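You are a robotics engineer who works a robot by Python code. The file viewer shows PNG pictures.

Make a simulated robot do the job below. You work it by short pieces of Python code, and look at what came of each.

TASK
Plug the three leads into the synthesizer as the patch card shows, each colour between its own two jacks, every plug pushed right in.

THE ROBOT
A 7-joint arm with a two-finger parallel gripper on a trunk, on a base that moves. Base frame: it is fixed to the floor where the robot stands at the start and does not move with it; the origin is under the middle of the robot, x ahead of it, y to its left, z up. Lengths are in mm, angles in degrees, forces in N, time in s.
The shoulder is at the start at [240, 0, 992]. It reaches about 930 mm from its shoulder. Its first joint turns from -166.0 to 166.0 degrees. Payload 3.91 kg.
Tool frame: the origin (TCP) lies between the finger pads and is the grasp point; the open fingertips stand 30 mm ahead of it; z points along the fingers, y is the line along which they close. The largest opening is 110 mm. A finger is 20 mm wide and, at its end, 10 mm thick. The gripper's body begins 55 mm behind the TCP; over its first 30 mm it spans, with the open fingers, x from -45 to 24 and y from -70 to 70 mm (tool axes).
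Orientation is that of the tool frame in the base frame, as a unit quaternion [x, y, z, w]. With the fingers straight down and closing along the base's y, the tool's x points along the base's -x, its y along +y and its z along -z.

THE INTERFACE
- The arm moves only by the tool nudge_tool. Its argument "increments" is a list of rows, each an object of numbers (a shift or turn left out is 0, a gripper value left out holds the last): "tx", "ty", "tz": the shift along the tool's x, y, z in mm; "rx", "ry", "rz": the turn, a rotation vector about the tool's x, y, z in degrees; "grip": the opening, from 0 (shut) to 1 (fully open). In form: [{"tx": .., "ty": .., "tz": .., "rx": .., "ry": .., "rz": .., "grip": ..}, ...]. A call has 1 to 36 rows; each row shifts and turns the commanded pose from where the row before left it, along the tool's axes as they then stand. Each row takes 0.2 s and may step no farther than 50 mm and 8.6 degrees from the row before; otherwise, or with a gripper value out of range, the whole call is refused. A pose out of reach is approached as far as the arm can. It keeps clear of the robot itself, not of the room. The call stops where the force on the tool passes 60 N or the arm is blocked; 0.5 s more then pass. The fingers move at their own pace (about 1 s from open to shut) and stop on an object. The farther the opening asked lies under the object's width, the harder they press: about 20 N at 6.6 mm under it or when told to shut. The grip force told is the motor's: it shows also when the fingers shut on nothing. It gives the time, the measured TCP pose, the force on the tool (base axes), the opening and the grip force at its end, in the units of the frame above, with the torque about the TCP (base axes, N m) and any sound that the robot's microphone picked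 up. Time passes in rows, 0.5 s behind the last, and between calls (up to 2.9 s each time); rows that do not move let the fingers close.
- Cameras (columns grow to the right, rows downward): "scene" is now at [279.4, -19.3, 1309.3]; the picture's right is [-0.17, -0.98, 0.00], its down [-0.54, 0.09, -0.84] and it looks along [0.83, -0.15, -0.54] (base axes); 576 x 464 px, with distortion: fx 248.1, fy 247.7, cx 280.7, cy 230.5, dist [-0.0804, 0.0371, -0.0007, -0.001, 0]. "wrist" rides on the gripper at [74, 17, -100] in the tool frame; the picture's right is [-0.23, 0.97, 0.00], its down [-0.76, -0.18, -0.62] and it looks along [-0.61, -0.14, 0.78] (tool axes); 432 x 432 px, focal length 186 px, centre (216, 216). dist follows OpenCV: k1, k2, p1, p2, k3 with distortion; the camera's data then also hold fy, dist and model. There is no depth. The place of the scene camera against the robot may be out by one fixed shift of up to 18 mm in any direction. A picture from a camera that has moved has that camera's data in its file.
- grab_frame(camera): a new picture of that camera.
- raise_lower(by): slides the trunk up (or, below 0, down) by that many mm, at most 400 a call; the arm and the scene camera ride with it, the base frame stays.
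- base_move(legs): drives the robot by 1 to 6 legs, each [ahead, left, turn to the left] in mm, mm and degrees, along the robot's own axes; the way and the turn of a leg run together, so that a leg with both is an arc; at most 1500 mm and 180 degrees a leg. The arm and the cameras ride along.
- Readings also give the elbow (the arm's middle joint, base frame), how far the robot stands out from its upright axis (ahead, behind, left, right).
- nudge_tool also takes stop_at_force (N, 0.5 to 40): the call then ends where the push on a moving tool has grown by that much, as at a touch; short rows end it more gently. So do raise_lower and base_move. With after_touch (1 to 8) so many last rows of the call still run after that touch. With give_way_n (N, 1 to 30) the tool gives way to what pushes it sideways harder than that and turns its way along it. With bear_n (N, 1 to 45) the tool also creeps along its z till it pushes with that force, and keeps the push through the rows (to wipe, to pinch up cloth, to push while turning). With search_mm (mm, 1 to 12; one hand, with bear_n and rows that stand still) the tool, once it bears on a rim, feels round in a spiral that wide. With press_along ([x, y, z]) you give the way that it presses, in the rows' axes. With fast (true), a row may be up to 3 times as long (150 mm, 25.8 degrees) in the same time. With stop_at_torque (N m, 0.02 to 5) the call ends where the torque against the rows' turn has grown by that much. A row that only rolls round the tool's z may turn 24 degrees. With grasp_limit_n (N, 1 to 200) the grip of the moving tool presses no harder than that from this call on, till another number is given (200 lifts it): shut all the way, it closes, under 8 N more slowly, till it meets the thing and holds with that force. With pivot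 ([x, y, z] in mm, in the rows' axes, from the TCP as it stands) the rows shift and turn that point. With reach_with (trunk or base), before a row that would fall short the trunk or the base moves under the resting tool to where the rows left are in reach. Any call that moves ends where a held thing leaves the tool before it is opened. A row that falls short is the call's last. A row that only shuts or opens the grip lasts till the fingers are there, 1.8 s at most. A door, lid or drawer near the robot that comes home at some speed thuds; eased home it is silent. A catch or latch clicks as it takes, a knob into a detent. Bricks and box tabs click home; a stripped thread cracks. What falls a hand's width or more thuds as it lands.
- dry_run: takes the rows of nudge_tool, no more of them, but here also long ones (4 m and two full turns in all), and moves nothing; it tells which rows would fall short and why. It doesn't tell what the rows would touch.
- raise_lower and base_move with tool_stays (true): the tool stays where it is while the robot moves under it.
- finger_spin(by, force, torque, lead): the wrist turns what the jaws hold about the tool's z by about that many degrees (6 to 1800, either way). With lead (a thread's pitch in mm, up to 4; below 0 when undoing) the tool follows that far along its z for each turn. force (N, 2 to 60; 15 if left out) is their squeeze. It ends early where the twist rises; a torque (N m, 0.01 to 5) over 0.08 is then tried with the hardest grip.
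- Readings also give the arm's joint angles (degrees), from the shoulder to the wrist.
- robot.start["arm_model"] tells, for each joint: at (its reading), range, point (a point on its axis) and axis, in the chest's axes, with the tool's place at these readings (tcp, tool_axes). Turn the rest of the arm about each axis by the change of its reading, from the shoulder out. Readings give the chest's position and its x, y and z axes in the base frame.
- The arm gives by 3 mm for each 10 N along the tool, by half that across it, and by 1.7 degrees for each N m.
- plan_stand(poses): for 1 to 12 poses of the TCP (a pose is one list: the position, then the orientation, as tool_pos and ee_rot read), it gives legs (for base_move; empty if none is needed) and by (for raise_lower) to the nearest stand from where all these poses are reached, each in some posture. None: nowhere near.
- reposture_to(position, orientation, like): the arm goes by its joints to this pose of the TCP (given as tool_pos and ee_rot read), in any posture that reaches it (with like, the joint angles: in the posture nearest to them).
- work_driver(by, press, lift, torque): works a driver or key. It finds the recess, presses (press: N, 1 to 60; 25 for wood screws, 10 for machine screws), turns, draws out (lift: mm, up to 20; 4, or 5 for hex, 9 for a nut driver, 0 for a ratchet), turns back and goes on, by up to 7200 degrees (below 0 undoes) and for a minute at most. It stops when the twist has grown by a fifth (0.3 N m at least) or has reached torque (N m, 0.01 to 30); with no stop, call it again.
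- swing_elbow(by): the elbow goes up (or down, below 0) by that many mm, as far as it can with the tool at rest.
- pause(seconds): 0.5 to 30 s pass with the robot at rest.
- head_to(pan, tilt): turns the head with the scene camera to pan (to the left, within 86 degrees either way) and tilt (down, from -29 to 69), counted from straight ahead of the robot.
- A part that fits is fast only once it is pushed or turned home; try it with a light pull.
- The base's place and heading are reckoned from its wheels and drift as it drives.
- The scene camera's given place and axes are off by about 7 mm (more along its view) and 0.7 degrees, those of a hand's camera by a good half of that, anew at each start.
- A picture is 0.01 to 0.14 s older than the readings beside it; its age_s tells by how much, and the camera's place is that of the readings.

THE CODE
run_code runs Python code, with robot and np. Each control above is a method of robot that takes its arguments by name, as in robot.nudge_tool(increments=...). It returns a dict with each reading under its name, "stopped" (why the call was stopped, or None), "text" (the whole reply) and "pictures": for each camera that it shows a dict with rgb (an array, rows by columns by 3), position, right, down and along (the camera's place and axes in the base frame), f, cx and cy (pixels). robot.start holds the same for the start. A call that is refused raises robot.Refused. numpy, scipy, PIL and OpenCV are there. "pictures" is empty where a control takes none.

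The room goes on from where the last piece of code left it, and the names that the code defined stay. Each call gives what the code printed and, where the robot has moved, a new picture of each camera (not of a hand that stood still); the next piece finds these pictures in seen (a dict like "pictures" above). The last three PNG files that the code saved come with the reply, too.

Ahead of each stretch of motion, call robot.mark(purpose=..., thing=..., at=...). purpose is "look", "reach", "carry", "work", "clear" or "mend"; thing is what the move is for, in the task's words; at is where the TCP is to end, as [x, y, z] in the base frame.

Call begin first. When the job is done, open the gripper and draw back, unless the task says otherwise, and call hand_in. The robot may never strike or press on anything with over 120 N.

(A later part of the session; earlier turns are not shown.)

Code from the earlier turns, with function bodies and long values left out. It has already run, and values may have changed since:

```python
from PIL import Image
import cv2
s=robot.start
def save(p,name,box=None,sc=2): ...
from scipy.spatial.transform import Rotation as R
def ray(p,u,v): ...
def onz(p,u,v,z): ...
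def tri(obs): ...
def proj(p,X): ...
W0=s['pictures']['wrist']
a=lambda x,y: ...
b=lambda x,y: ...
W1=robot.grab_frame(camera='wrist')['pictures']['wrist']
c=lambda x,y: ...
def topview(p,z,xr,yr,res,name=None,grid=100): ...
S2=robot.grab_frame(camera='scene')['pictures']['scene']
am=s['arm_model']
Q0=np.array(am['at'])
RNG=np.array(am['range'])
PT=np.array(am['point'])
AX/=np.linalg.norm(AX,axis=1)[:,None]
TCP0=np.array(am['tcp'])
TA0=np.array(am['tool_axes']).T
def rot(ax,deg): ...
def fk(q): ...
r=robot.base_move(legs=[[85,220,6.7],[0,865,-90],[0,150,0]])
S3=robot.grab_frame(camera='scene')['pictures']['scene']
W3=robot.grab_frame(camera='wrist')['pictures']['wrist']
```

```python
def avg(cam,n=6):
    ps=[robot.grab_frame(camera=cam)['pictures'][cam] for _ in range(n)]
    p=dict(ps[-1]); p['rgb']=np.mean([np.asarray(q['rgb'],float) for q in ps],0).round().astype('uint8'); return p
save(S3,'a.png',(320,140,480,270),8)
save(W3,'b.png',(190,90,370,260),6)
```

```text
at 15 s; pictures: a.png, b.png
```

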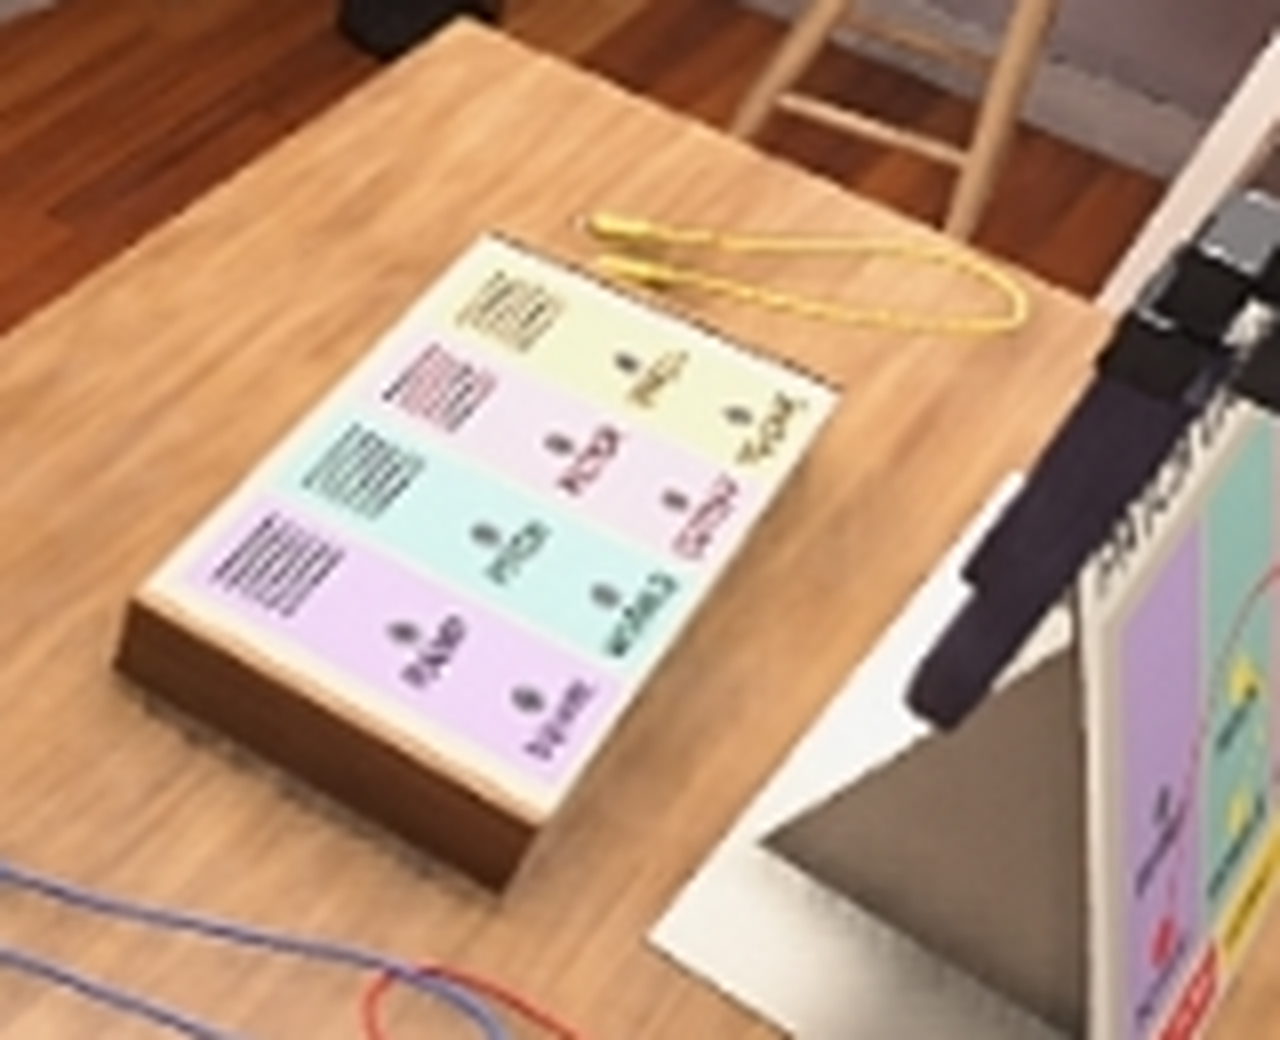

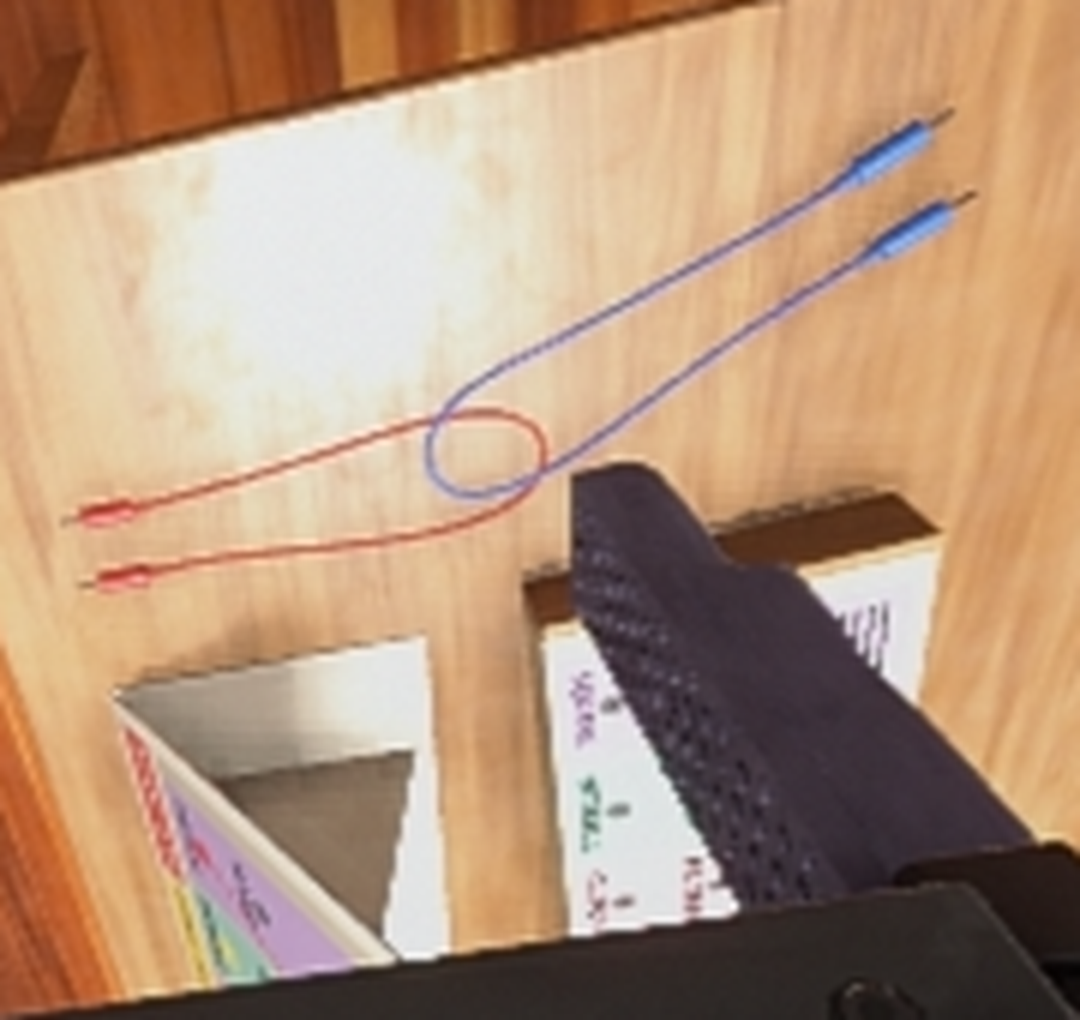

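```python
e=lambda x,y:(S3,320+x/8-.5,140+y/8-.5); f_=lambda x,y:(W3,190+x/6-.5,90+y/6-.5)
J={n:onz(*e(*uv),815) for n,uv in dict(SQUARE=(527,699),RAMP=(403,632),WOBBLE=(605,595),PITCH=(485,533),CUTOFF=(676,499),FILTER=(558,443),VOLUME=(738,414),SWELL=(627,363)).items()}
print(J)
print('y',onz(*e(595,224),770),onz(*e(655,232),770),onz(*e(603,266),770),onz(*e(660,276),770))
print('b',onz(*f_(927,131),770),onz(*f_(858,172),770),onz(*f_(953,114),770),onz(*f_(947,210),770),onz(*f_(880,247),770),onz(*f_(975,194),770))
print('r',onz(*f_(82,518),770),onz(*f_(132,510),770),onz(*f_(98,583),770),onz(*f_(148,576),770))
Z=np.array([0,0,1.])
def hd(a): return np.array([np.cos(np.radians(a)),np.sin(np.radians(a)),0])
def Rpick(az,th):
    d=hd(az);t=np.radians(th);z=np.cos(t)*d-np.sin(t)*Z;x=np.sin(t)*d+np.cos(t)*Z;return np.c_[x,np.cross(z,x),z]
def Rins(az,th):  # az: the way that the hand leans
    h=hd(az);t=np.radians(th);z=-np.sin(t)*h-np.cos(t)*Z;x=np.cos(t)*h-np.sin(t)*Z;return np.c_[x,np.cross(z,x),z]
def ik(p,Rm,q,it=60,center=0.0):
    q=np.array(q,float)
    for k in range(it):
        pp,RR,ps,axs=fk(q); er=np.r_[(p-pp)/300,R.from_matrix(Rm@RR.T).as_rotvec()]
        if np.linalg.norm(er)<1e-3 and (center==0 or k>it-5): return q,True
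        Jm=np.r_[np.cross(axs,pp-ps).T/300,axs.T]
        Ji=Jm.T@np.linalg.inv(Jm@Jm.T+1e-3*np.eye(6)); dq=np.degrees(Ji@er)
        if center and k<it-8:
            g=np.exp(-(q-RNG[:,0])/15)-np.exp(-(RNG[:,1]-q)/15); n=np.linalg.svd(Jm)[2][-1]; dq+=center*n*(n@g)/max(np.abs(g).max(),1e-3)
        dq*=min(1,20/np.abs(dq).max()); q=np.clip(q+dq,RNG[:,0],RNG[:,1])
    return q,np.linalg.norm(er)<5e-3
def margin(q): return np.min(np.minimum(q-RNG[:,0],RNG[:,1]-q))
def chest(bx,by,h,cz): 
    Rc=rot(Z,h); return np.array([bx,by,cz])+Rc@np.array([140,0,0]),Rc
def follow(q,poses,C,Rc,n=10):
    out=[]
    for name,p,Rm in poses:
        p0,R0,_,_=fk(q); p1=Rc.T@(p-C); R1=Rc.T@Rm; rv=R.from_matrix(R0.T@R1).as_rotvec(); ok=True;mm=999
        for k in range(1,n+1):
            q,o=ik(p0+(p1-p0)*k/n,R0@R.from_rotvec(rv*k/n).as_matrix(),q,16,3); ok&=o; mm=min(mm,margin(q))
        ps=fk(q)[2]
        out.append((name,ok,o,round(mm),q.round(),(C+Rc@ps[3]).round()))
    return out
TH=37
pk=lambda x,y,az:(np.array([x,y,772.])-22*Rpick(az,TH)[:,2],Rpick(az,TH))
ins=lambda n,az:(J[n]+[0,0,20]-22*Rins(az,TH)[:,2],Rins(az,TH))
poses=[('b1',*pk(1110,225,32)),('CUT',*ins('CUTOFF',10)),('b2',*pk(1085,260,28)),('SW',*ins('SWELL',0)),('y1',*pk(1160,-360,40)),('WOB',*ins('WOBBLE',20)),('y2',*pk(1185,-390,45)),('PIT',*ins('PITCH',20)),('SQ',*ins('SQUARE',80)),('r1',*pk(725,95,182)),('SQ',*ins('SQUARE',80)),('FIL',*ins('FILTER',10))]
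U=hd(6.5);V=hd(96.5);O=np.array([618,291,0.])
for d,v,cz in [(400,-400,1160),(400,-400,1060),(400,-300,1100),(400,-500,1100)]:
    B=O+U*(685+d)+V*v; C,Rc=chest(B[0],B[1],186.5,cz); print(d,v,cz,B)
    for o in follow(Q0,poses,C,Rc): print('  ',*o)
```

```text
{'SQUARE': array([988.6,   3.3, 815. ]), 'RAMP': array([1047.3,   13.8,  815. ]), 'WOBBLE': array([1003.1,  -77. ,  815. ]), 'PITCH': array([1062. ,  -66.9,  815. ]), 'CUTOFF': array([1018. , -158.5,  815. ]), 'FILTER': array([1077.1, -147.1,  815. ]), 'VOLUME': array([1032.8, -237.5,  815. ]), 'SWELL': array([1090.5, -227. ,  815. ])}
y [1196.2 -382.9  770. ] [1169.5 -404.7  770. ] [1169.9 -351.7  770. ] [1144.  -370.1  770. ]
b [1077.6  247.5  770. ] [1052.4  234.7  770. ] [1086.7  252.8  770. ] [1095.8  213.9  770. ] [1070.4  201.5  770. ] [1106.1  219.1  770. ]
r [687.8 114.  770. ] [714.8 115.2 770. ] [690.   74.2 770. ] [718.   75.1 770. ]
400 -400 1160 [1741.3   16.4    0. ]
   b1 True True 12 [-19.  69. 103.  74.  54.  83. 107.] [1187. -124. 1025.]
   CUT True True 21 [-77.  81. 109. 124. 143.  61. 114.] [1428. -358. 1090.]
   b2 True True 24 [ -8.  69.  99.  61.  54.  89. 111.] [1171.  -63. 1025.]
   SW True True 18 [-96.  83. 112. 128. 132.  47. 140.] [1550. -365. 1104.]
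   y1 False False 0 [-51.  76. 118.  28.  63. 115. 170.] [1290. -283. 1054.]
   WOB True True 12 [-60.  82. 110. 124. 146.  76.  90.] [1330. -322. 1097.]
   y2 False False 0 [-52.  74. 118.  21.  63. 115. 172.] [1297. -286. 1046.]
   PIT True True 13 [-64.  81. 113. 134. 150.  81.  86.] [1355. -334. 1091.]
   SQ True True 15 [-21.  94. 116.  96. 107.  96.  29.] [1169. -149. 1172.]
   r1 True True 6 [-15.  70. 100.  61. 158.  43. -77.] [1178. -104. 1030.]
   SQ True True 18 [-21.  95. 116.  96. 106.  95.  29.] [1168. -147. 1176.]
   FIL True True 13 [-78.  92. 118. 134. 149.  57.  99.] [1440. -367. 1156.]
400 -400 1060 [1741.3   16.4    0. ]
   b1 True True 11 [-22.  78.  99.  84.  48.  85.  99.] [1178. -148.  978.]
   CUT True True 18 [-78.  87.  96. 129. 128.  68. 118.] [1431. -365. 1037.]
   b2 True True 20 [-12.  78.  97.  71.  47.  90. 103.] [1159.  -91.  980.]
   SW True True 14 [-98.  86.  96. 133. 117.  57. 145.] [1561. -367. 1029.]
   y1 False False 0 [-58.  90. 123.  48.  50. 115. 161.] [1321. -323. 1040.]
   WOB True True 10 [-61.  90.  98. 129. 132.  80.  93.] [1331. -329. 1056.]
   y2 False False 0 [-61.  90. 124.  45.  49. 115. 162.] [1339. -332. 1038.]
   PIT True True 8 [-65.  91.  99. 139. 133.  84.  87.] [1353. -340. 1064.]
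   SQ True True 10 [-24. 104. 109. 101.  99. 101.  32.] [1182. -158. 1137.]
   r1 True True 14 [-20.  78.  97.  71. 150.  52. -72.] [1172. -133.  978.]
   SQ True True 15 [-23. 105. 109. 101.  98. 100.  32.] [1182. -157. 1140.]
   FIL True True 7 [-83.  96. 101. 140. 130.  63. 108.] [1467. -370. 1088.]
400 -300 1100 [1730.   115.8    0. ]
   b1 True True 11 [-34.  77. 105.  87.  50.  87. 107.] [1205. -113. 1012.]
   CUT True True 26 [-88.  83.  99. 121. 127.  58. 134.] [1487. -270. 1050.]
   b2 True True 24 [-25.  77. 103.  78.  49.  91. 110.] [1177.  -65. 1010.]
   SW True True 7 [-104.   86.  101.  120.  108.   46.  165.] [1583. -260. 1070.]
   y1 False False 0 [-55.  81. 111.  22.  75. 115. 167.] [1292. -204. 1029.]
   WOB True True 10 [-76.  84. 101. 126. 137.  71. 107.] [1408. -260. 1053.]
   y2 False False 0 [-58.  81. 112.  22.  73. 115. 165.] [1312. -218. 1032.]
   PIT True True 10 [-83.  84. 103. 137. 140.  74. 105.] [1452. -268. 1052.]
   SQ True True 11 [-37.  99. 110. 106. 109.  98.  37.] [1211. -135. 1146.]
   r1 True True 9 [-32.  69.  93.  74. 155.  46. -62.] [1206.  -92.  971.]
   SQ True True 19 [-37. 101. 111. 106. 108.  96.  37.] [1210. -131. 1155.]
   FIL True True 14 [-95.  92. 106. 131. 129.  51. 126.] [1530. -271. 1103.]
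400 -500 1100 [1752.6  -83.     0. ]
   b1 True True 12 [ -6.  73.  96.  68.  50.  83. 100.] [1172. -150.  990.]
   CUT True True 18 [-62.  88. 104. 129. 137.  72.  99.] [1349. -431. 1081.]
   b2 True True 21 [  6.  73.  93.  50.  50.  91. 106.] [1170.  -77.  994.]
   SW True True 9 [-85.  87. 105. 138. 135.  60. 121.] [1489. -470. 1073.]
   y1 True True 6 [-61.  85. 115.  66.  53. 109. 144.] [1349. -428. 1055.]
   WOB True True 16 [-43.  91. 104. 124. 134.  84.  78.] [1254. -361. 1096.]
   y2 True True 6 [-67.  85. 114.  66.  53. 109. 144.] [1379. -443. 1054.]
   PIT True True 13 [-44.  92. 106. 134. 136.  88.  71.] [1258. -365. 1103.]
   SQ True True 15 [ -7. 100. 114.  88.  96. 100.  28.] [1160. -164. 1149.]
   r1 True True 17 [ -2.  79. 104.  55. 147.  48. -80.] [1162. -129. 1020.]
   SQ True True 15 [ -7. 100. 113.  88.  96. 100.  28.] [1160. -165. 1148.]
   FIL True True 7 [-63.  97. 109. 140. 139.  70.  86.] [1356. -433. 1134.]
at 15 s; pictures: none, as the robot has not moved
```

```python
g=lambda x,y:(W1,60+x/4-.5,100+y/4-.5)
print(tri([b(885,272),g(825,208),f_(82,518)]),tri([b(814,293),g(771,226),f_(98,583)]),tri([b(1215,42),g(1060,27),(W3,165.5,123.5)]))
print(tri([b(885,272),g(825,208)]),tri([b(814,293),g(771,226)]),tri([b(1215,42),g(1060,27)]))
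for d,v,cz in [(400,-500,1160),(400,-540,1160),(380,-580,1160)]:
    B=O+U*(685+d)+V*v; C,Rc=chest(B[0],B[1],186.5,cz); print(d,v,cz,B)
    for o in follow(Q0,poses,C,Rc): print('  ',*o)
print(onz(*e(463,14),763),onz(S3,430,384,763),onz(W3,165.5,123.5,763),onz(W3,430,62.5,763))
```

```text
(array([694.4, 109.9, 773.9]), [3.3, 5.5, 8.3]) (array([697.2,  70.8, 776.3]), [3.1, 6.3, 8.9]) (array([617.7, 269.2, 756.3]), [4.8, 5.2, 9.4])
(array([708.3, 112.1, 752.7]), [0.3, 0.3]) (array([713.1,  71.3, 752. ]), [0.5, 0.5]) (array([627.1, 276.7, 737.2]), [0.5, 0.5])
400 -500 1160 [1752.6  -83.     0. ]
   b1 True True 12 [ -3.  68.  97.  61.  53.  83. 105.] [1181. -131. 1020.]
   CUT True True 18 [-61.  84. 111. 126. 146.  68.  96.] [1345. -426. 1112.]
   b2 True True 24 [ 11.  68.  91.  40.  53.  91. 113.] [1184.  -49. 1025.]
   SW True True 12 [-84.  83. 114. 135. 145.  56. 118.] [1484. -466. 1104.]
   y1 True True 7 [-58.  78. 115.  58.  58. 108. 148.] [1337. -413. 1073.]
   WOB True True 17 [-42.  86. 111. 121. 142.  81.  76.] [1251. -355. 1122.]
   y2 True True 7 [-64.  78. 115.  59.  58. 108. 148.] [1366. -429. 1073.]
   PIT True True 16 [-43.  86. 114. 131. 145.  86.  69.] [1256. -360. 1121.]
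   SQ True True 18 [ -6.  94. 116.  85. 101.  97.  27.] [1156. -157. 1168.]
   r1 True True 14 [  2.  74. 107.  46. 150.  41. -84.] [1170. -102. 1050.]
   SQ True True 18 [ -6.  94. 116.  85. 101.  97.  27.] [1156. -158. 1168.]
   FIL True True 11 [-59.  94. 120. 136. 150.  67.  80.] [1338. -426. 1170.]
400 -540 1160 [1757.2 -122.7    0. ]
   b1 True True 12 [  4.  68.  95.  53.  52.  83. 106.] [1186. -127. 1021.]
   CUT True True 19 [-53.  86. 112. 125. 145.  71.  90.] [1311. -443. 1120.]
   b2 True True 16 [ 25.  69.  87.  18.  53.  96. 119.] [1212.   -8. 1032.]
   SW True True 11 [-77.  84. 115. 136. 148.  60. 110.] [1445. -500. 1109.]
   y1 True True 10 [-59.  78. 115.  65.  57. 105. 142.] [1342. -454. 1073.]
   WOB True True 20 [-34.  87. 111. 118. 140.  82.  72.] [1226. -360. 1130.]
   y2 True True 11 [-65.  78. 115.  66.  57. 104. 141.] [1375. -470. 1074.]
   PIT True True 19 [-34.  88. 114. 128. 141.  88.  64.] [1226. -361. 1132.]
   SQ True True 17 [  0.  93. 116.  79.  99.  98.  27.] [1157. -159. 1164.]
   r1 True True 20 [ 11.  74. 109.  35. 144.  39. -82.] [1180.  -88. 1050.]
   SQ True True 17 [ -0.  93. 116.  79. 100.  98.  27.] [1157. -160. 1161.]
   FIL True True 12 [-51.  95. 119. 135. 148.  71.  75.] [1300. -438. 1172.]
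380 -580 1160 [1741.8 -164.7    0. ]
   b1 True True 13 [ 10.  67.  92.  50.  53.  82. 104.] [1175. -137. 1018.]
   CUT True True 19 [-47.  88. 114. 127. 145.  75.  82.] [1262. -460. 1131.]
   b2 False False 14 [ 30.  69.  84.  16.  53.  94. 118.] [1209.  -24. 1033.]
   SW True True 7 [-70.  87. 118. 140. 152.  65.  99.] [1388. -533. 1123.]
   y1 True True 10 [-61.  78. 115.  75.  56. 100. 135.] [1342. -504. 1074.]
   WOB True True 23 [-27.  89. 112. 118. 137.  84.  66.] [1187. -366. 1139.]
   y2 True True 15 [-68.  79. 115.  77.  57. 100. 135.] [1379. -520. 1074.]
   PIT True True 18 [-26.  89. 114. 127. 138.  90.  58.] [1183. -359. 1142.]
   SQ True True 17 [  6.  93. 117.  77.  96.  98.  25.] [1143. -166. 1164.]
   r1 True True 22 [ 16.  74. 110.  32. 142.  41. -85.] [1171. -100. 1050.]
   SQ True True 16 [  5.  92. 116.  77.  97.  99.  25.] [1142. -168. 1159.]
   FIL True True 10 [-43.  96. 121. 137. 147.  76.  67.] [1245. -444. 1181.]
[1392.7 -526.5  763. ] [624.8 290.2 763. ] [611.7 275.8 763. ] [1246.3  324.1  763. ]
at 15 s; pictures: none, as the robot has not moved
```

```python
robot.mark(purpose="reach",thing="leads and synthesizer, from the table's far side",at=[1200,-142,1214])
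r=robot.base_move(legs=[[3,543,0.7],[0,864,-90],[152,500,0]])
print(r['text'])
r=robot.head_to(pan=-15,tilt=50)
S4=avg('scene');W4=avg('wrist')
topview(S4,765,(600,1450),(-600,400),1,'a.png',100)
topview(W4,765,(600,1450),(-600,400),1,'b.png',100);
```

```text
time: 30.8
tool_pos: [1174.2, -122.8, 1214.3]
ee_rot: [0.999, 0.043, 0.0, -0.001]
wrist_force: [-0.3, -0.6, -0.8]
wrist_torque: [0.0, -0.01, -0.03]
grip_width: 109.9
gripper_force: 0.0
joint angles: [-64.4, 105.1, 53.4, 122.8, 55.6, 110.0, 110.3]
elbow: [1339.4, -411.6, 1277.2]
trunk travel left (down, up): [-678.0, 5.0]
robot x, y, heading: [1729.1, -82.5, -175.4]
stands out: [602.0, 340.0, 363.0, 340.0]
chest position: [1589.5, -93.7, 1163.5]
chest axes: [[-0.9966, -0.0828, -0.0001], [0.0828, -0.9966, -0.0002], [-0.0001, -0.0002, 1.0]]
head pan, tilt: [45.0, 50.1]
cut short: leg 2
at 32 s; pictures: scene, wrist, a.png, b.png
```

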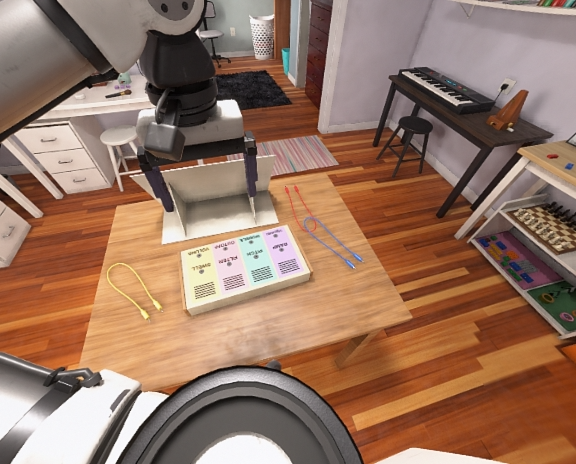

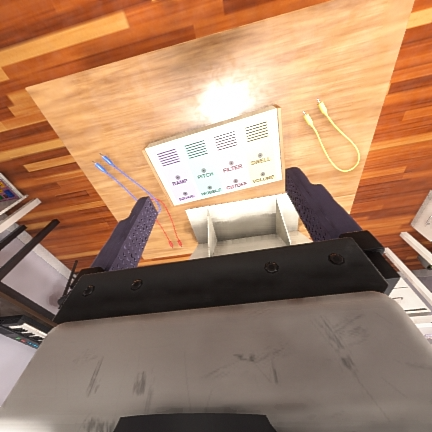

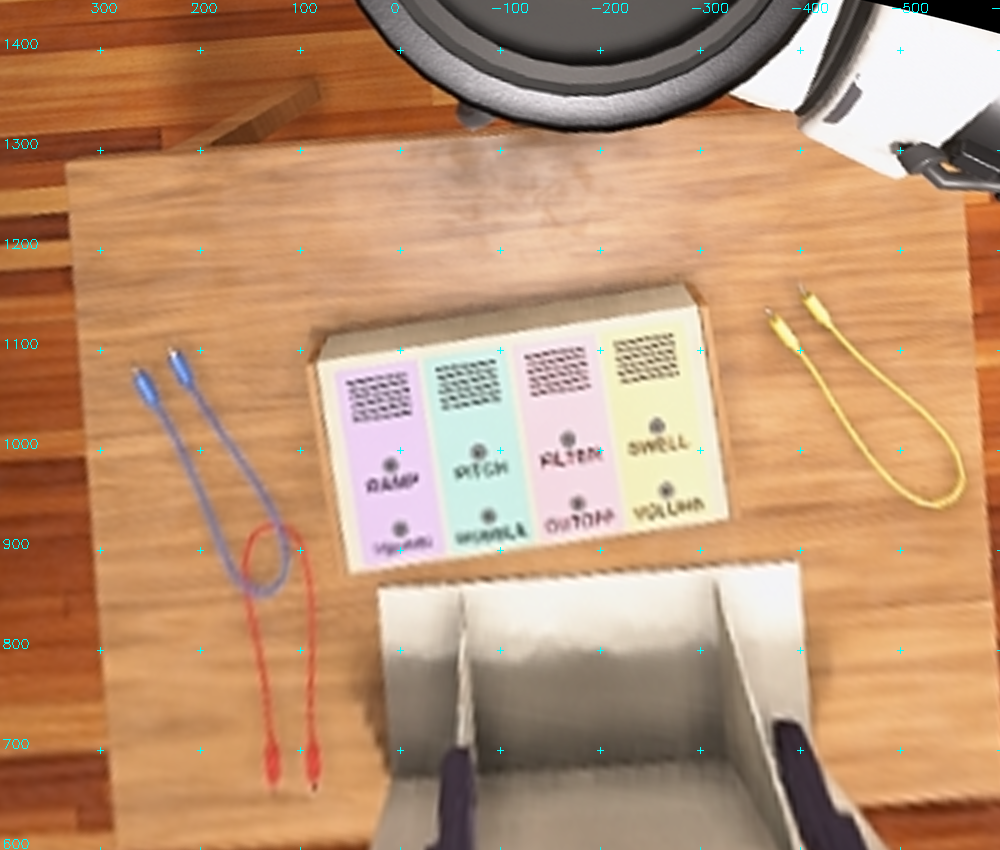

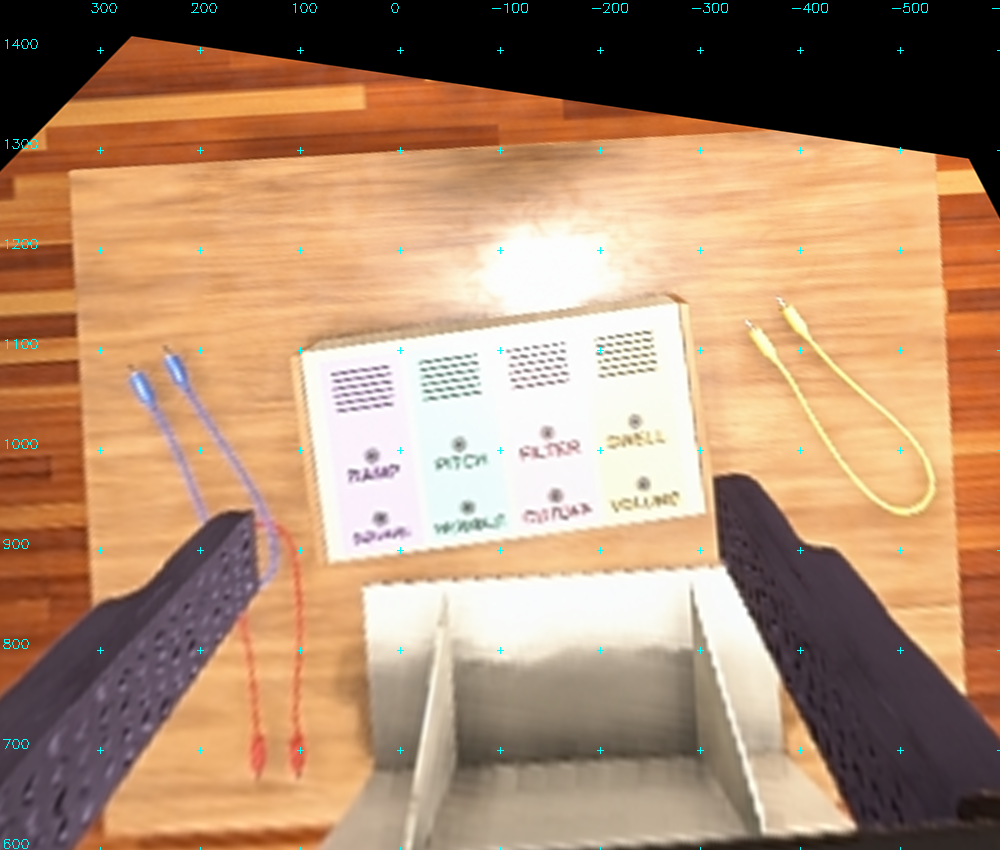

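```python
def zoom(p,name,box,sc,marks=(),tick=10):
    im=np.array(Image.fromarray(np.asarray(p['rgb']).astype('uint8')).crop(box).resize((int((box[2]-box[0])*sc),int((box[3]-box[1])*sc)),Image.BICUBIC))
    for u in range(-(-box[0]//tick)*tick,box[2],tick):
        x=int((u+.5-box[0])*sc); cv2.line(im,(x,0),(x,8),(0,255,255),1); cv2.putText(im,str(u),(x-12,20),0,.4,(0,255,255),1)
    for v in range(-(-box[1]//tick)*tick,box[3],tick):
        y=int((v+.5-box[1])*sc); cv2.line(im,(0,y),(8,y),(0,255,255),1); cv2.putText(im,str(v),(10,y+4),0,.4,(0,255,255),1)
    for m in marks:
        u,v=proj(p,m) if len(m)==3 else m
        cv2.drawMarker(im,(int((u+.5-box[0])*sc),int((v+.5-box[1])*sc)),(0,200,0),0,11,1)
    Image.fromarray(im).save(name)
    return lambda x,y:(p,box[0]+x/sc-.5,box[1]+y/sc-.5)
za=zoom(W4,'a.png',(220,85,380,245),7)
zb=zoom(W4,'b.png',(80,120,240,280),7)
zc=zoom(S4,'c.png',(95,175,375,330),5)
```

```text
at 32 s; pictures: a.png, b.png, c.png
```

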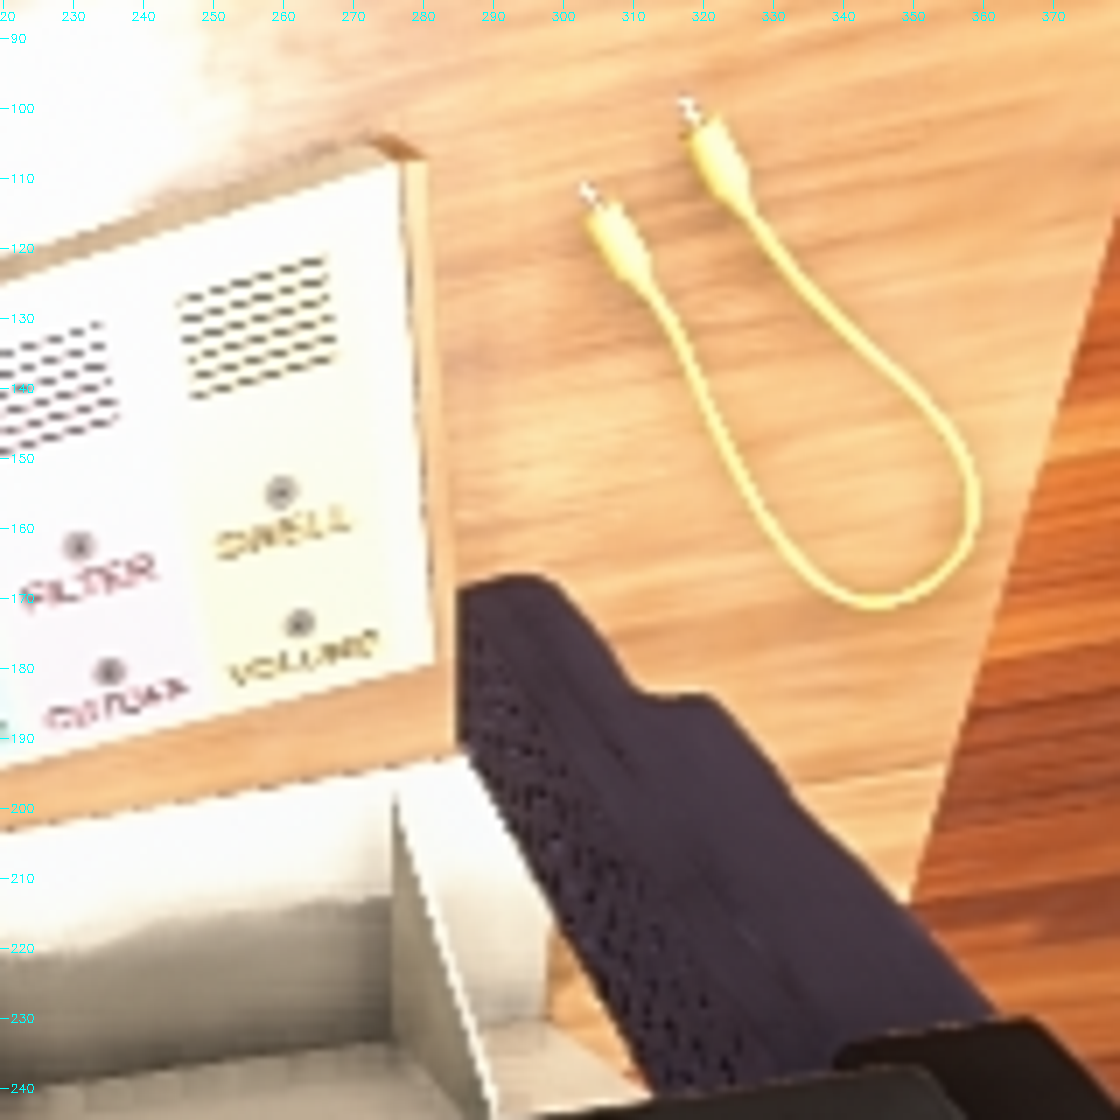

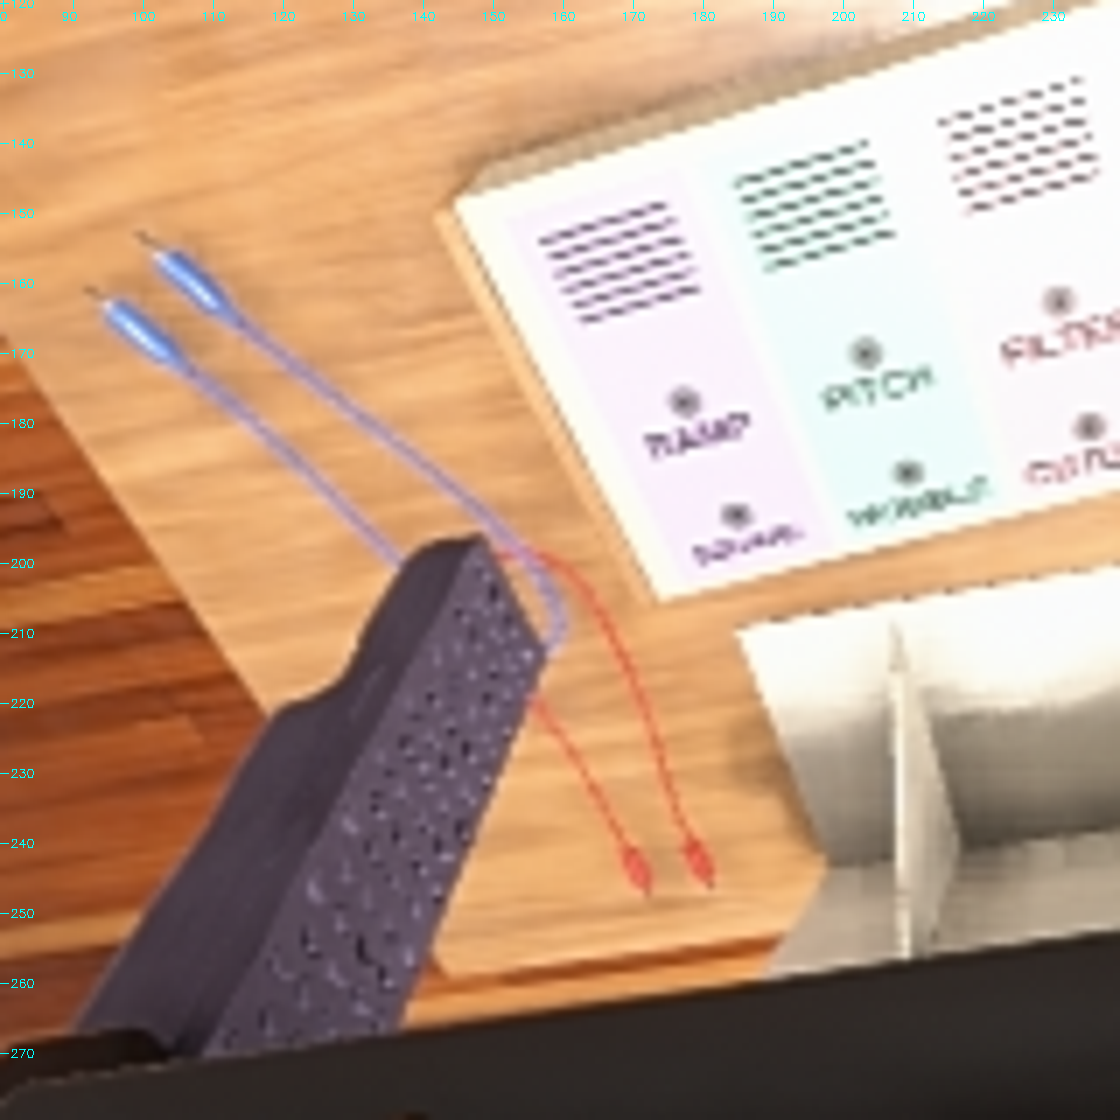

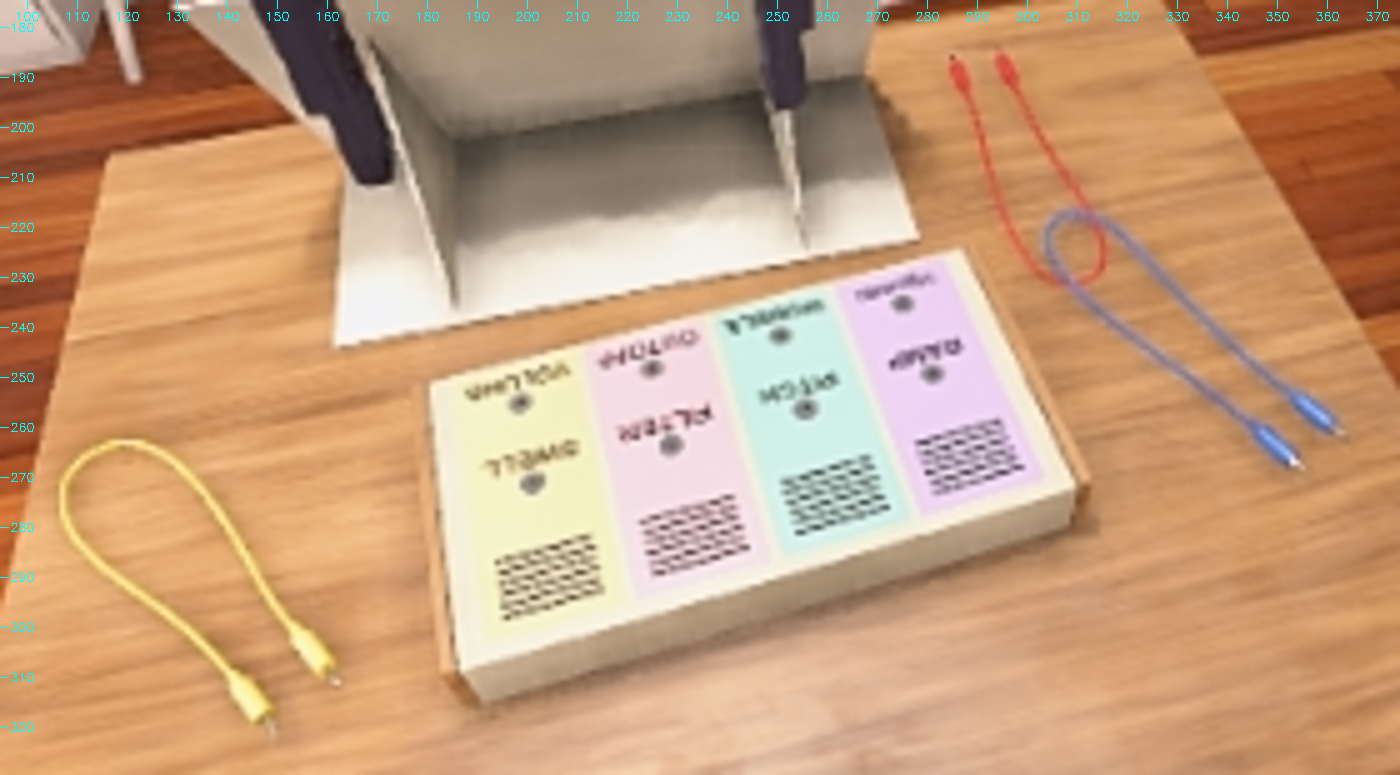

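```python
np.set_printoptions(precision=2,suppress=True)
gf=robot.grab_frame(camera='wrist'); print([k for k in gf.keys()]); print(gf['text'])
def pose(r): return np.array(r['tool_pos'],float),R.from_quat(r['ee_rot']).as_matrix()
p0,R0=pose(s); R0=TA0
CAMp=R0.T@(W0['position']-p0); CAMR=R0.T@np.c_[W0['right'],W0['down'],W0['along']]; CAMR=R.from_matrix(CAMR).as_matrix()
print(CAMp,CAMR)
WT=dict(position=CAMp,right=CAMR[:,0],down=CAMR[:,1],along=CAMR[:,2],f=186.3,cx=216,cy=216)
fo=[((10,55,30),za(459,592)[1:]),((-10,55,30),za(458,738)[1:]),((10,-55,30),zb(481,535)[1:]),((-10,-55,30),zb(548,655)[1:])]
for X,uv in fo:
    o,d=ray(WT,*uv); print(X,proj(WT,X),np.array(uv),o+d*(X[1]-o[1])/d[1])
JW=dict(SQUARE=zb(737,514),RAMP=zb(684,402),WOBBLE=zb(908,472),PITCH=zb(866,353),CUTOFF=zb(1089,427),FILTER=zb(1059,301),VOLUME=za(300,624),SWELL=za(282,491))
JS=dict(SQUARE=zc(902,303),RAMP=zc(932,374),WOBBLE=zc(780,335),PITCH=zc(805,408),CUTOFF=zc(652,368),FILTER=zc(671,444),VOLUME=zc(520,403),SWELL=zc(533,483))
for n in JW: print(n,tri([JW[n],JS[n]]),onz(*JW[n],805),onz(*JS[n],815))
for n,A,B in [('y1 front',za(598,210),zc(325,668)),('y1 rear',za(638,272),zc(300,638)),('y2 front',za(701,127),zc(262,714)),('y2 rear',za(736,193),zc(239,682)),('b1',zb(162,255),zc(1290,459)),('b2',zb(110,305),zc(1333,427)),('corner',(W4,25,88.3),(S4,411.3,317.5))]:
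    print(n,tri([A,B]),onz(*A,760),onz(*B,770))
```

```text
['stopped', 'text', 'taken', 'pictures']
taken
[ 74.4   16.48 -99.81] [[-0.23 -0.76 -0.61]
 [ 0.97 -0.18 -0.14]
 [ 0.   -0.62  0.78]]
(10, 55, 30) [287.93 162.55] [285.07 169.07] [ 1.46 55.   37.22]
(-10, 55, 30) [287.75 186.22] [284.93 189.93] [-18.2  55.   37.8]
(10, -55, 30) [148.08 192.27] [148.21 195.93] [  8.11 -55.    27.4 ]
(-10, -55, 30) [158.35 211.45] [157.79 213.07] [-10.1  -55.    27.81]
SQUARE (array([984.92,  -7.48, 850.35]), [3.7, 3.7]) [955.8    8.34 805.  ] [960.08  -6.23 815.  ]
RAMP (array([1030.99,    3.78,  835.94]), [4.6, 4.6]) [1013.36   16.94  805.  ] [1020.04    2.85  815.  ]
WOBBLE (array([995.31, -82.7 , 850.57]), [6.0, 6.0]) [965.86 -72.12 805.  ] [972.17 -87.91 815.  ]
PITCH (array([1040.88,  -73.62,  834.84]), [6.1, 6.1]) [1024.03  -64.23  805.  ] [1031.38  -78.62  815.  ]
CUTOFF (array([1001.54, -159.21,  844.15]), [8.2, 8.2]) [ 976.29 -153.44  805.  ] [ 983.99 -170.47  815.  ]
FILTER (array([1048.12, -152.64,  828.21]), [7.9, 7.9]) [1034.79 -146.04  805.  ] [1043.14 -161.37  815.  ]
VOLUME (array([ 998.83, -241.36,  822.07]), [10.0, 10.0]) [ 987.01 -235.19  805.  ] [ 996.57 -252.87  815.  ]
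SWELL (array([1049.45, -236.27,  808.12]), [9.5, 9.5]) [1045.65 -227.68  805.  ] [1056.32 -243.69  815.  ]
y1 front (array([1112.62, -378.62,  729.46]), [11.2, 11.2]) [1119.26 -354.55  760.  ] [1132.14 -373.16  770.  ]
y1 rear (array([1081.44, -405.06,  712.31]), [10.5, 10.5]) [1094.76 -373.18  760.  ] [1110.7  -390.12  770.  ]
y2 front (array([1135.09, -415.32,  725.54]), [10.7, 10.7]) [1141.76 -387.86  760.  ] [1154.41 -405.76  770.  ]
y2 rear (array([1105.69, -439.93,  711.81]), [10.1, 10.1]) [1117.6  -405.14  760.  ] [1132.74 -421.92  770.  ]
b1 (array([1098.88,  221.12,  777.32]), [1.7, 1.7]) [1092.83  234.34  760.  ] [1096.31  222.88  770.  ]
b2 (array([1079.67,  258.66,  773.14]), [0.5, 0.5]) [1075.15  268.78  760.  ] [1078.35  259.74  770.  ]
corner (array([1280.63,  346.82,  743.15]), [2.4, 2.4]) [1278.54  335.27  760.  ] [1289.26  328.32  770.  ]
at 32 s; pictures: none, as the robot has not moved
```

```python
from scipy.spatial.transform import Slerp
from scipy.interpolate import CubicSpline, PchipInterpolator
print('card top',onz(S4,131,175,1022),onz(S4,277,155,1022))
last=r
GZ=22.
def path(p0,R0,wps,vmax=42,wmax=7.5,nmin=2):
    """smooth path through waypoints [(p,R),...] -> list of poses, eased at both ends"""
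    P=[p0]+[np.array(w[0],float) for w in wps]; Rs=[R0]+[w[1] for w in wps]
    c_=[0]
    for i in range(1,len(P)): c_.append(c_[-1]+max(np.linalg.norm(P[i]-P[i-1])/vmax,np.degrees(R.from_matrix(Rs[i-1].T@Rs[i]).magnitude())/wmax,1e-3))
    sp=PchipInterpolator(c_,np.array(P)); sl=Slerp(c_,R.from_matrix(np.array(Rs)))
    n=max(nmin,int(np.ceil(c_[-1])))
    while True:
        w=np.ones(n)
        if n>=4: w[0]=w[-1]=.4
        if n>=7: w[1]=w[-2]=.8
        t=np.minimum(np.cumsum(w)/w.sum()*c_[-1],c_[-1]); out=[(sp(x),sl(x).as_matrix()) for x in t]
        pr=(p0,R0);ok=True
        for o in out:
            if np.linalg.norm(o[0]-pr[0])>min(49,vmax*1.17) or np.degrees(R.from_matrix(pr[1].T@o[1]).magnitude())>8.4: ok=False
            pr=o
        if ok: return out
        n+=1
def rows(p0,R0,ps,grip=None):
    out=[];pr=(p0,R0)
    for i,(p,Rm) in enumerate(ps):
        t=pr[1].T@(p-pr[0]); rv=np.degrees(R.from_matrix(pr[1].T@Rm).as_rotvec())
        d=dict(zip(['tx','ty','tz','rx','ry','rz'],map(float,np.r_[t,rv])))
        if grip is not None:
            if isinstance(grip,dict):
                if i in grip: d['grip']=grip[i]/110
            elif i==0: d['grip']=grip/110
        out.append(d);pr=(p,Rm)
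    return out
def brief(r):
    print({k:r.get(k) for k in ['stopped','time','tool_pos','wrist_force','wrist_torque','grip_width','gripper_force','joint angles','elbow','chest position']})
    known=('time','tool_pos','ee_rot','wrist_','grip','joint','elbow','trunk','robot x','stands','chest','head pan')
    for l in r['text'].split('\n'):
        if not l.startswith(known): print('  >',l)
def go(wps,grip=None,dry=False,vmax=42,wmax=7.5,**kw):
    global last
    p0,R0=pose(last); ps=path(p0,R0,wps,vmax,wmax); rw=rows(p0,R0,ps,grip)
    if dry:
        print(len(rw),robot.dry_run(increments=rw)['text']); return ps
    last=robot.nudge_tool(increments=rw,**kw); brief(last)
    p,Rm=pose(last); print('rows',len(rw),'err',p-wps[-1][0],np.degrees(R.from_matrix(Rm@wps[-1][1].T).as_rotvec()))
    return last
def at(g_,Rm,off=(0,0,GZ)): return (np.array(g_,float)-Rm@np.array(off,float),Rm)
def sim(ps):
    C=np.array(last['chest position']);Rc=np.array(last['chest axes']).T;q=np.array(last['joint angles'])
    for i,(p,Rm) in enumerate(ps):
        q,ok=ik(Rc.T@(p-C),Rc.T@Rm,q,16,1)
        if i%3==2 or i==len(ps)-1 or not ok: print(i,ok,q.round(),'tcp',p.round(),'wrist',(p-205*Rm[:,2]).round(),'elb',(C+Rc@fk(q)[2][3]).round())
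Ry=Rpick(37,TH)
ps=go([at([1122,-356,900],Ry)],grip=30,dry=True); sim(ps)
```

```text
card top [ 834.15 -398.78 1022.  ] [ 817.04   27.83 1022.  ]
10 every row is in reach
2 True [-72. 100.  69. 119.  56. 108. 117.] tcp [1157. -187. 1136.] wrist [1112. -208. 1334.] elb [1375. -437. 1239.]
5 True [-73.  95.  89. 102.  57. 109. 127.] tcp [1133. -274. 1028.] wrist [1037. -331. 1200.] elb [1380. -445. 1195.]
8 True [-65.  89. 105.  72.  54. 115. 139.] tcp [1111. -355.  928.] wrist [ 983. -448. 1058.] elb [1333. -427. 1148.]
9 True [-62.  89. 110.  66.  52. 115. 143.] tcp [1108. -367.  913.] wrist [ 977. -465. 1037.] elb [1319. -420. 1147.]
at 32 s; pictures: scene, wrist
```

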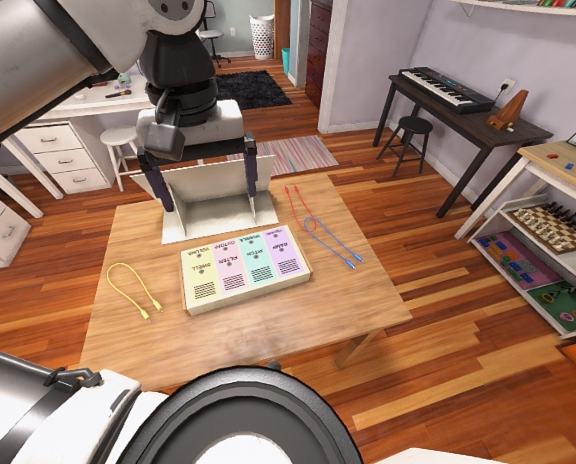

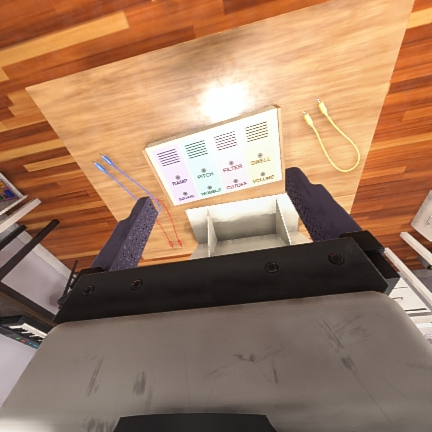

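```python
VIEWS={}
def snap(name,n=4):
    W=avg('wrist',n);S=avg('scene',n);VIEWS[name]=dict(W=W,S=S,r=last);return W,S
VIEWS['v4']=dict(W=W4,S=S4,r=last)
robot.mark(purpose="reach",thing="first plug of the yellow lead",at=[1095,-375,778])
go([at([1120,-357,890],Ry)],grip=30)
W5,S5=snap('v5')
za=zoom(W5,'a.png',(0,60,300,300),4.5)
zc=zoom(S5,'c.png',(40,150,320,350),4)
```

```text
{'stopped': None, 'time': 35.0, 'tool_pos': [1104.6, -368.7, 902.7], 'wrist_force': [0.1, 0.3, 0.0], 'wrist_torque': [0.0, -0.03, -0.03], 'grip_width': 30.0, 'gripper_force': 0.0, 'joint angles': [-60.1, 91.5, 115.8, 64.7, 48.1, 112.7, 146.2], 'elbow': [1308.8, -414.1, 1159.6], 'chest position': [1589.7, -93.5, 1163.3]}
rows 10 err [-1.37 -1.13 -0.54] [-0.02 -0.14 -0.02]
at 35 s; pictures: scene, wrist, a.png, c.png
```

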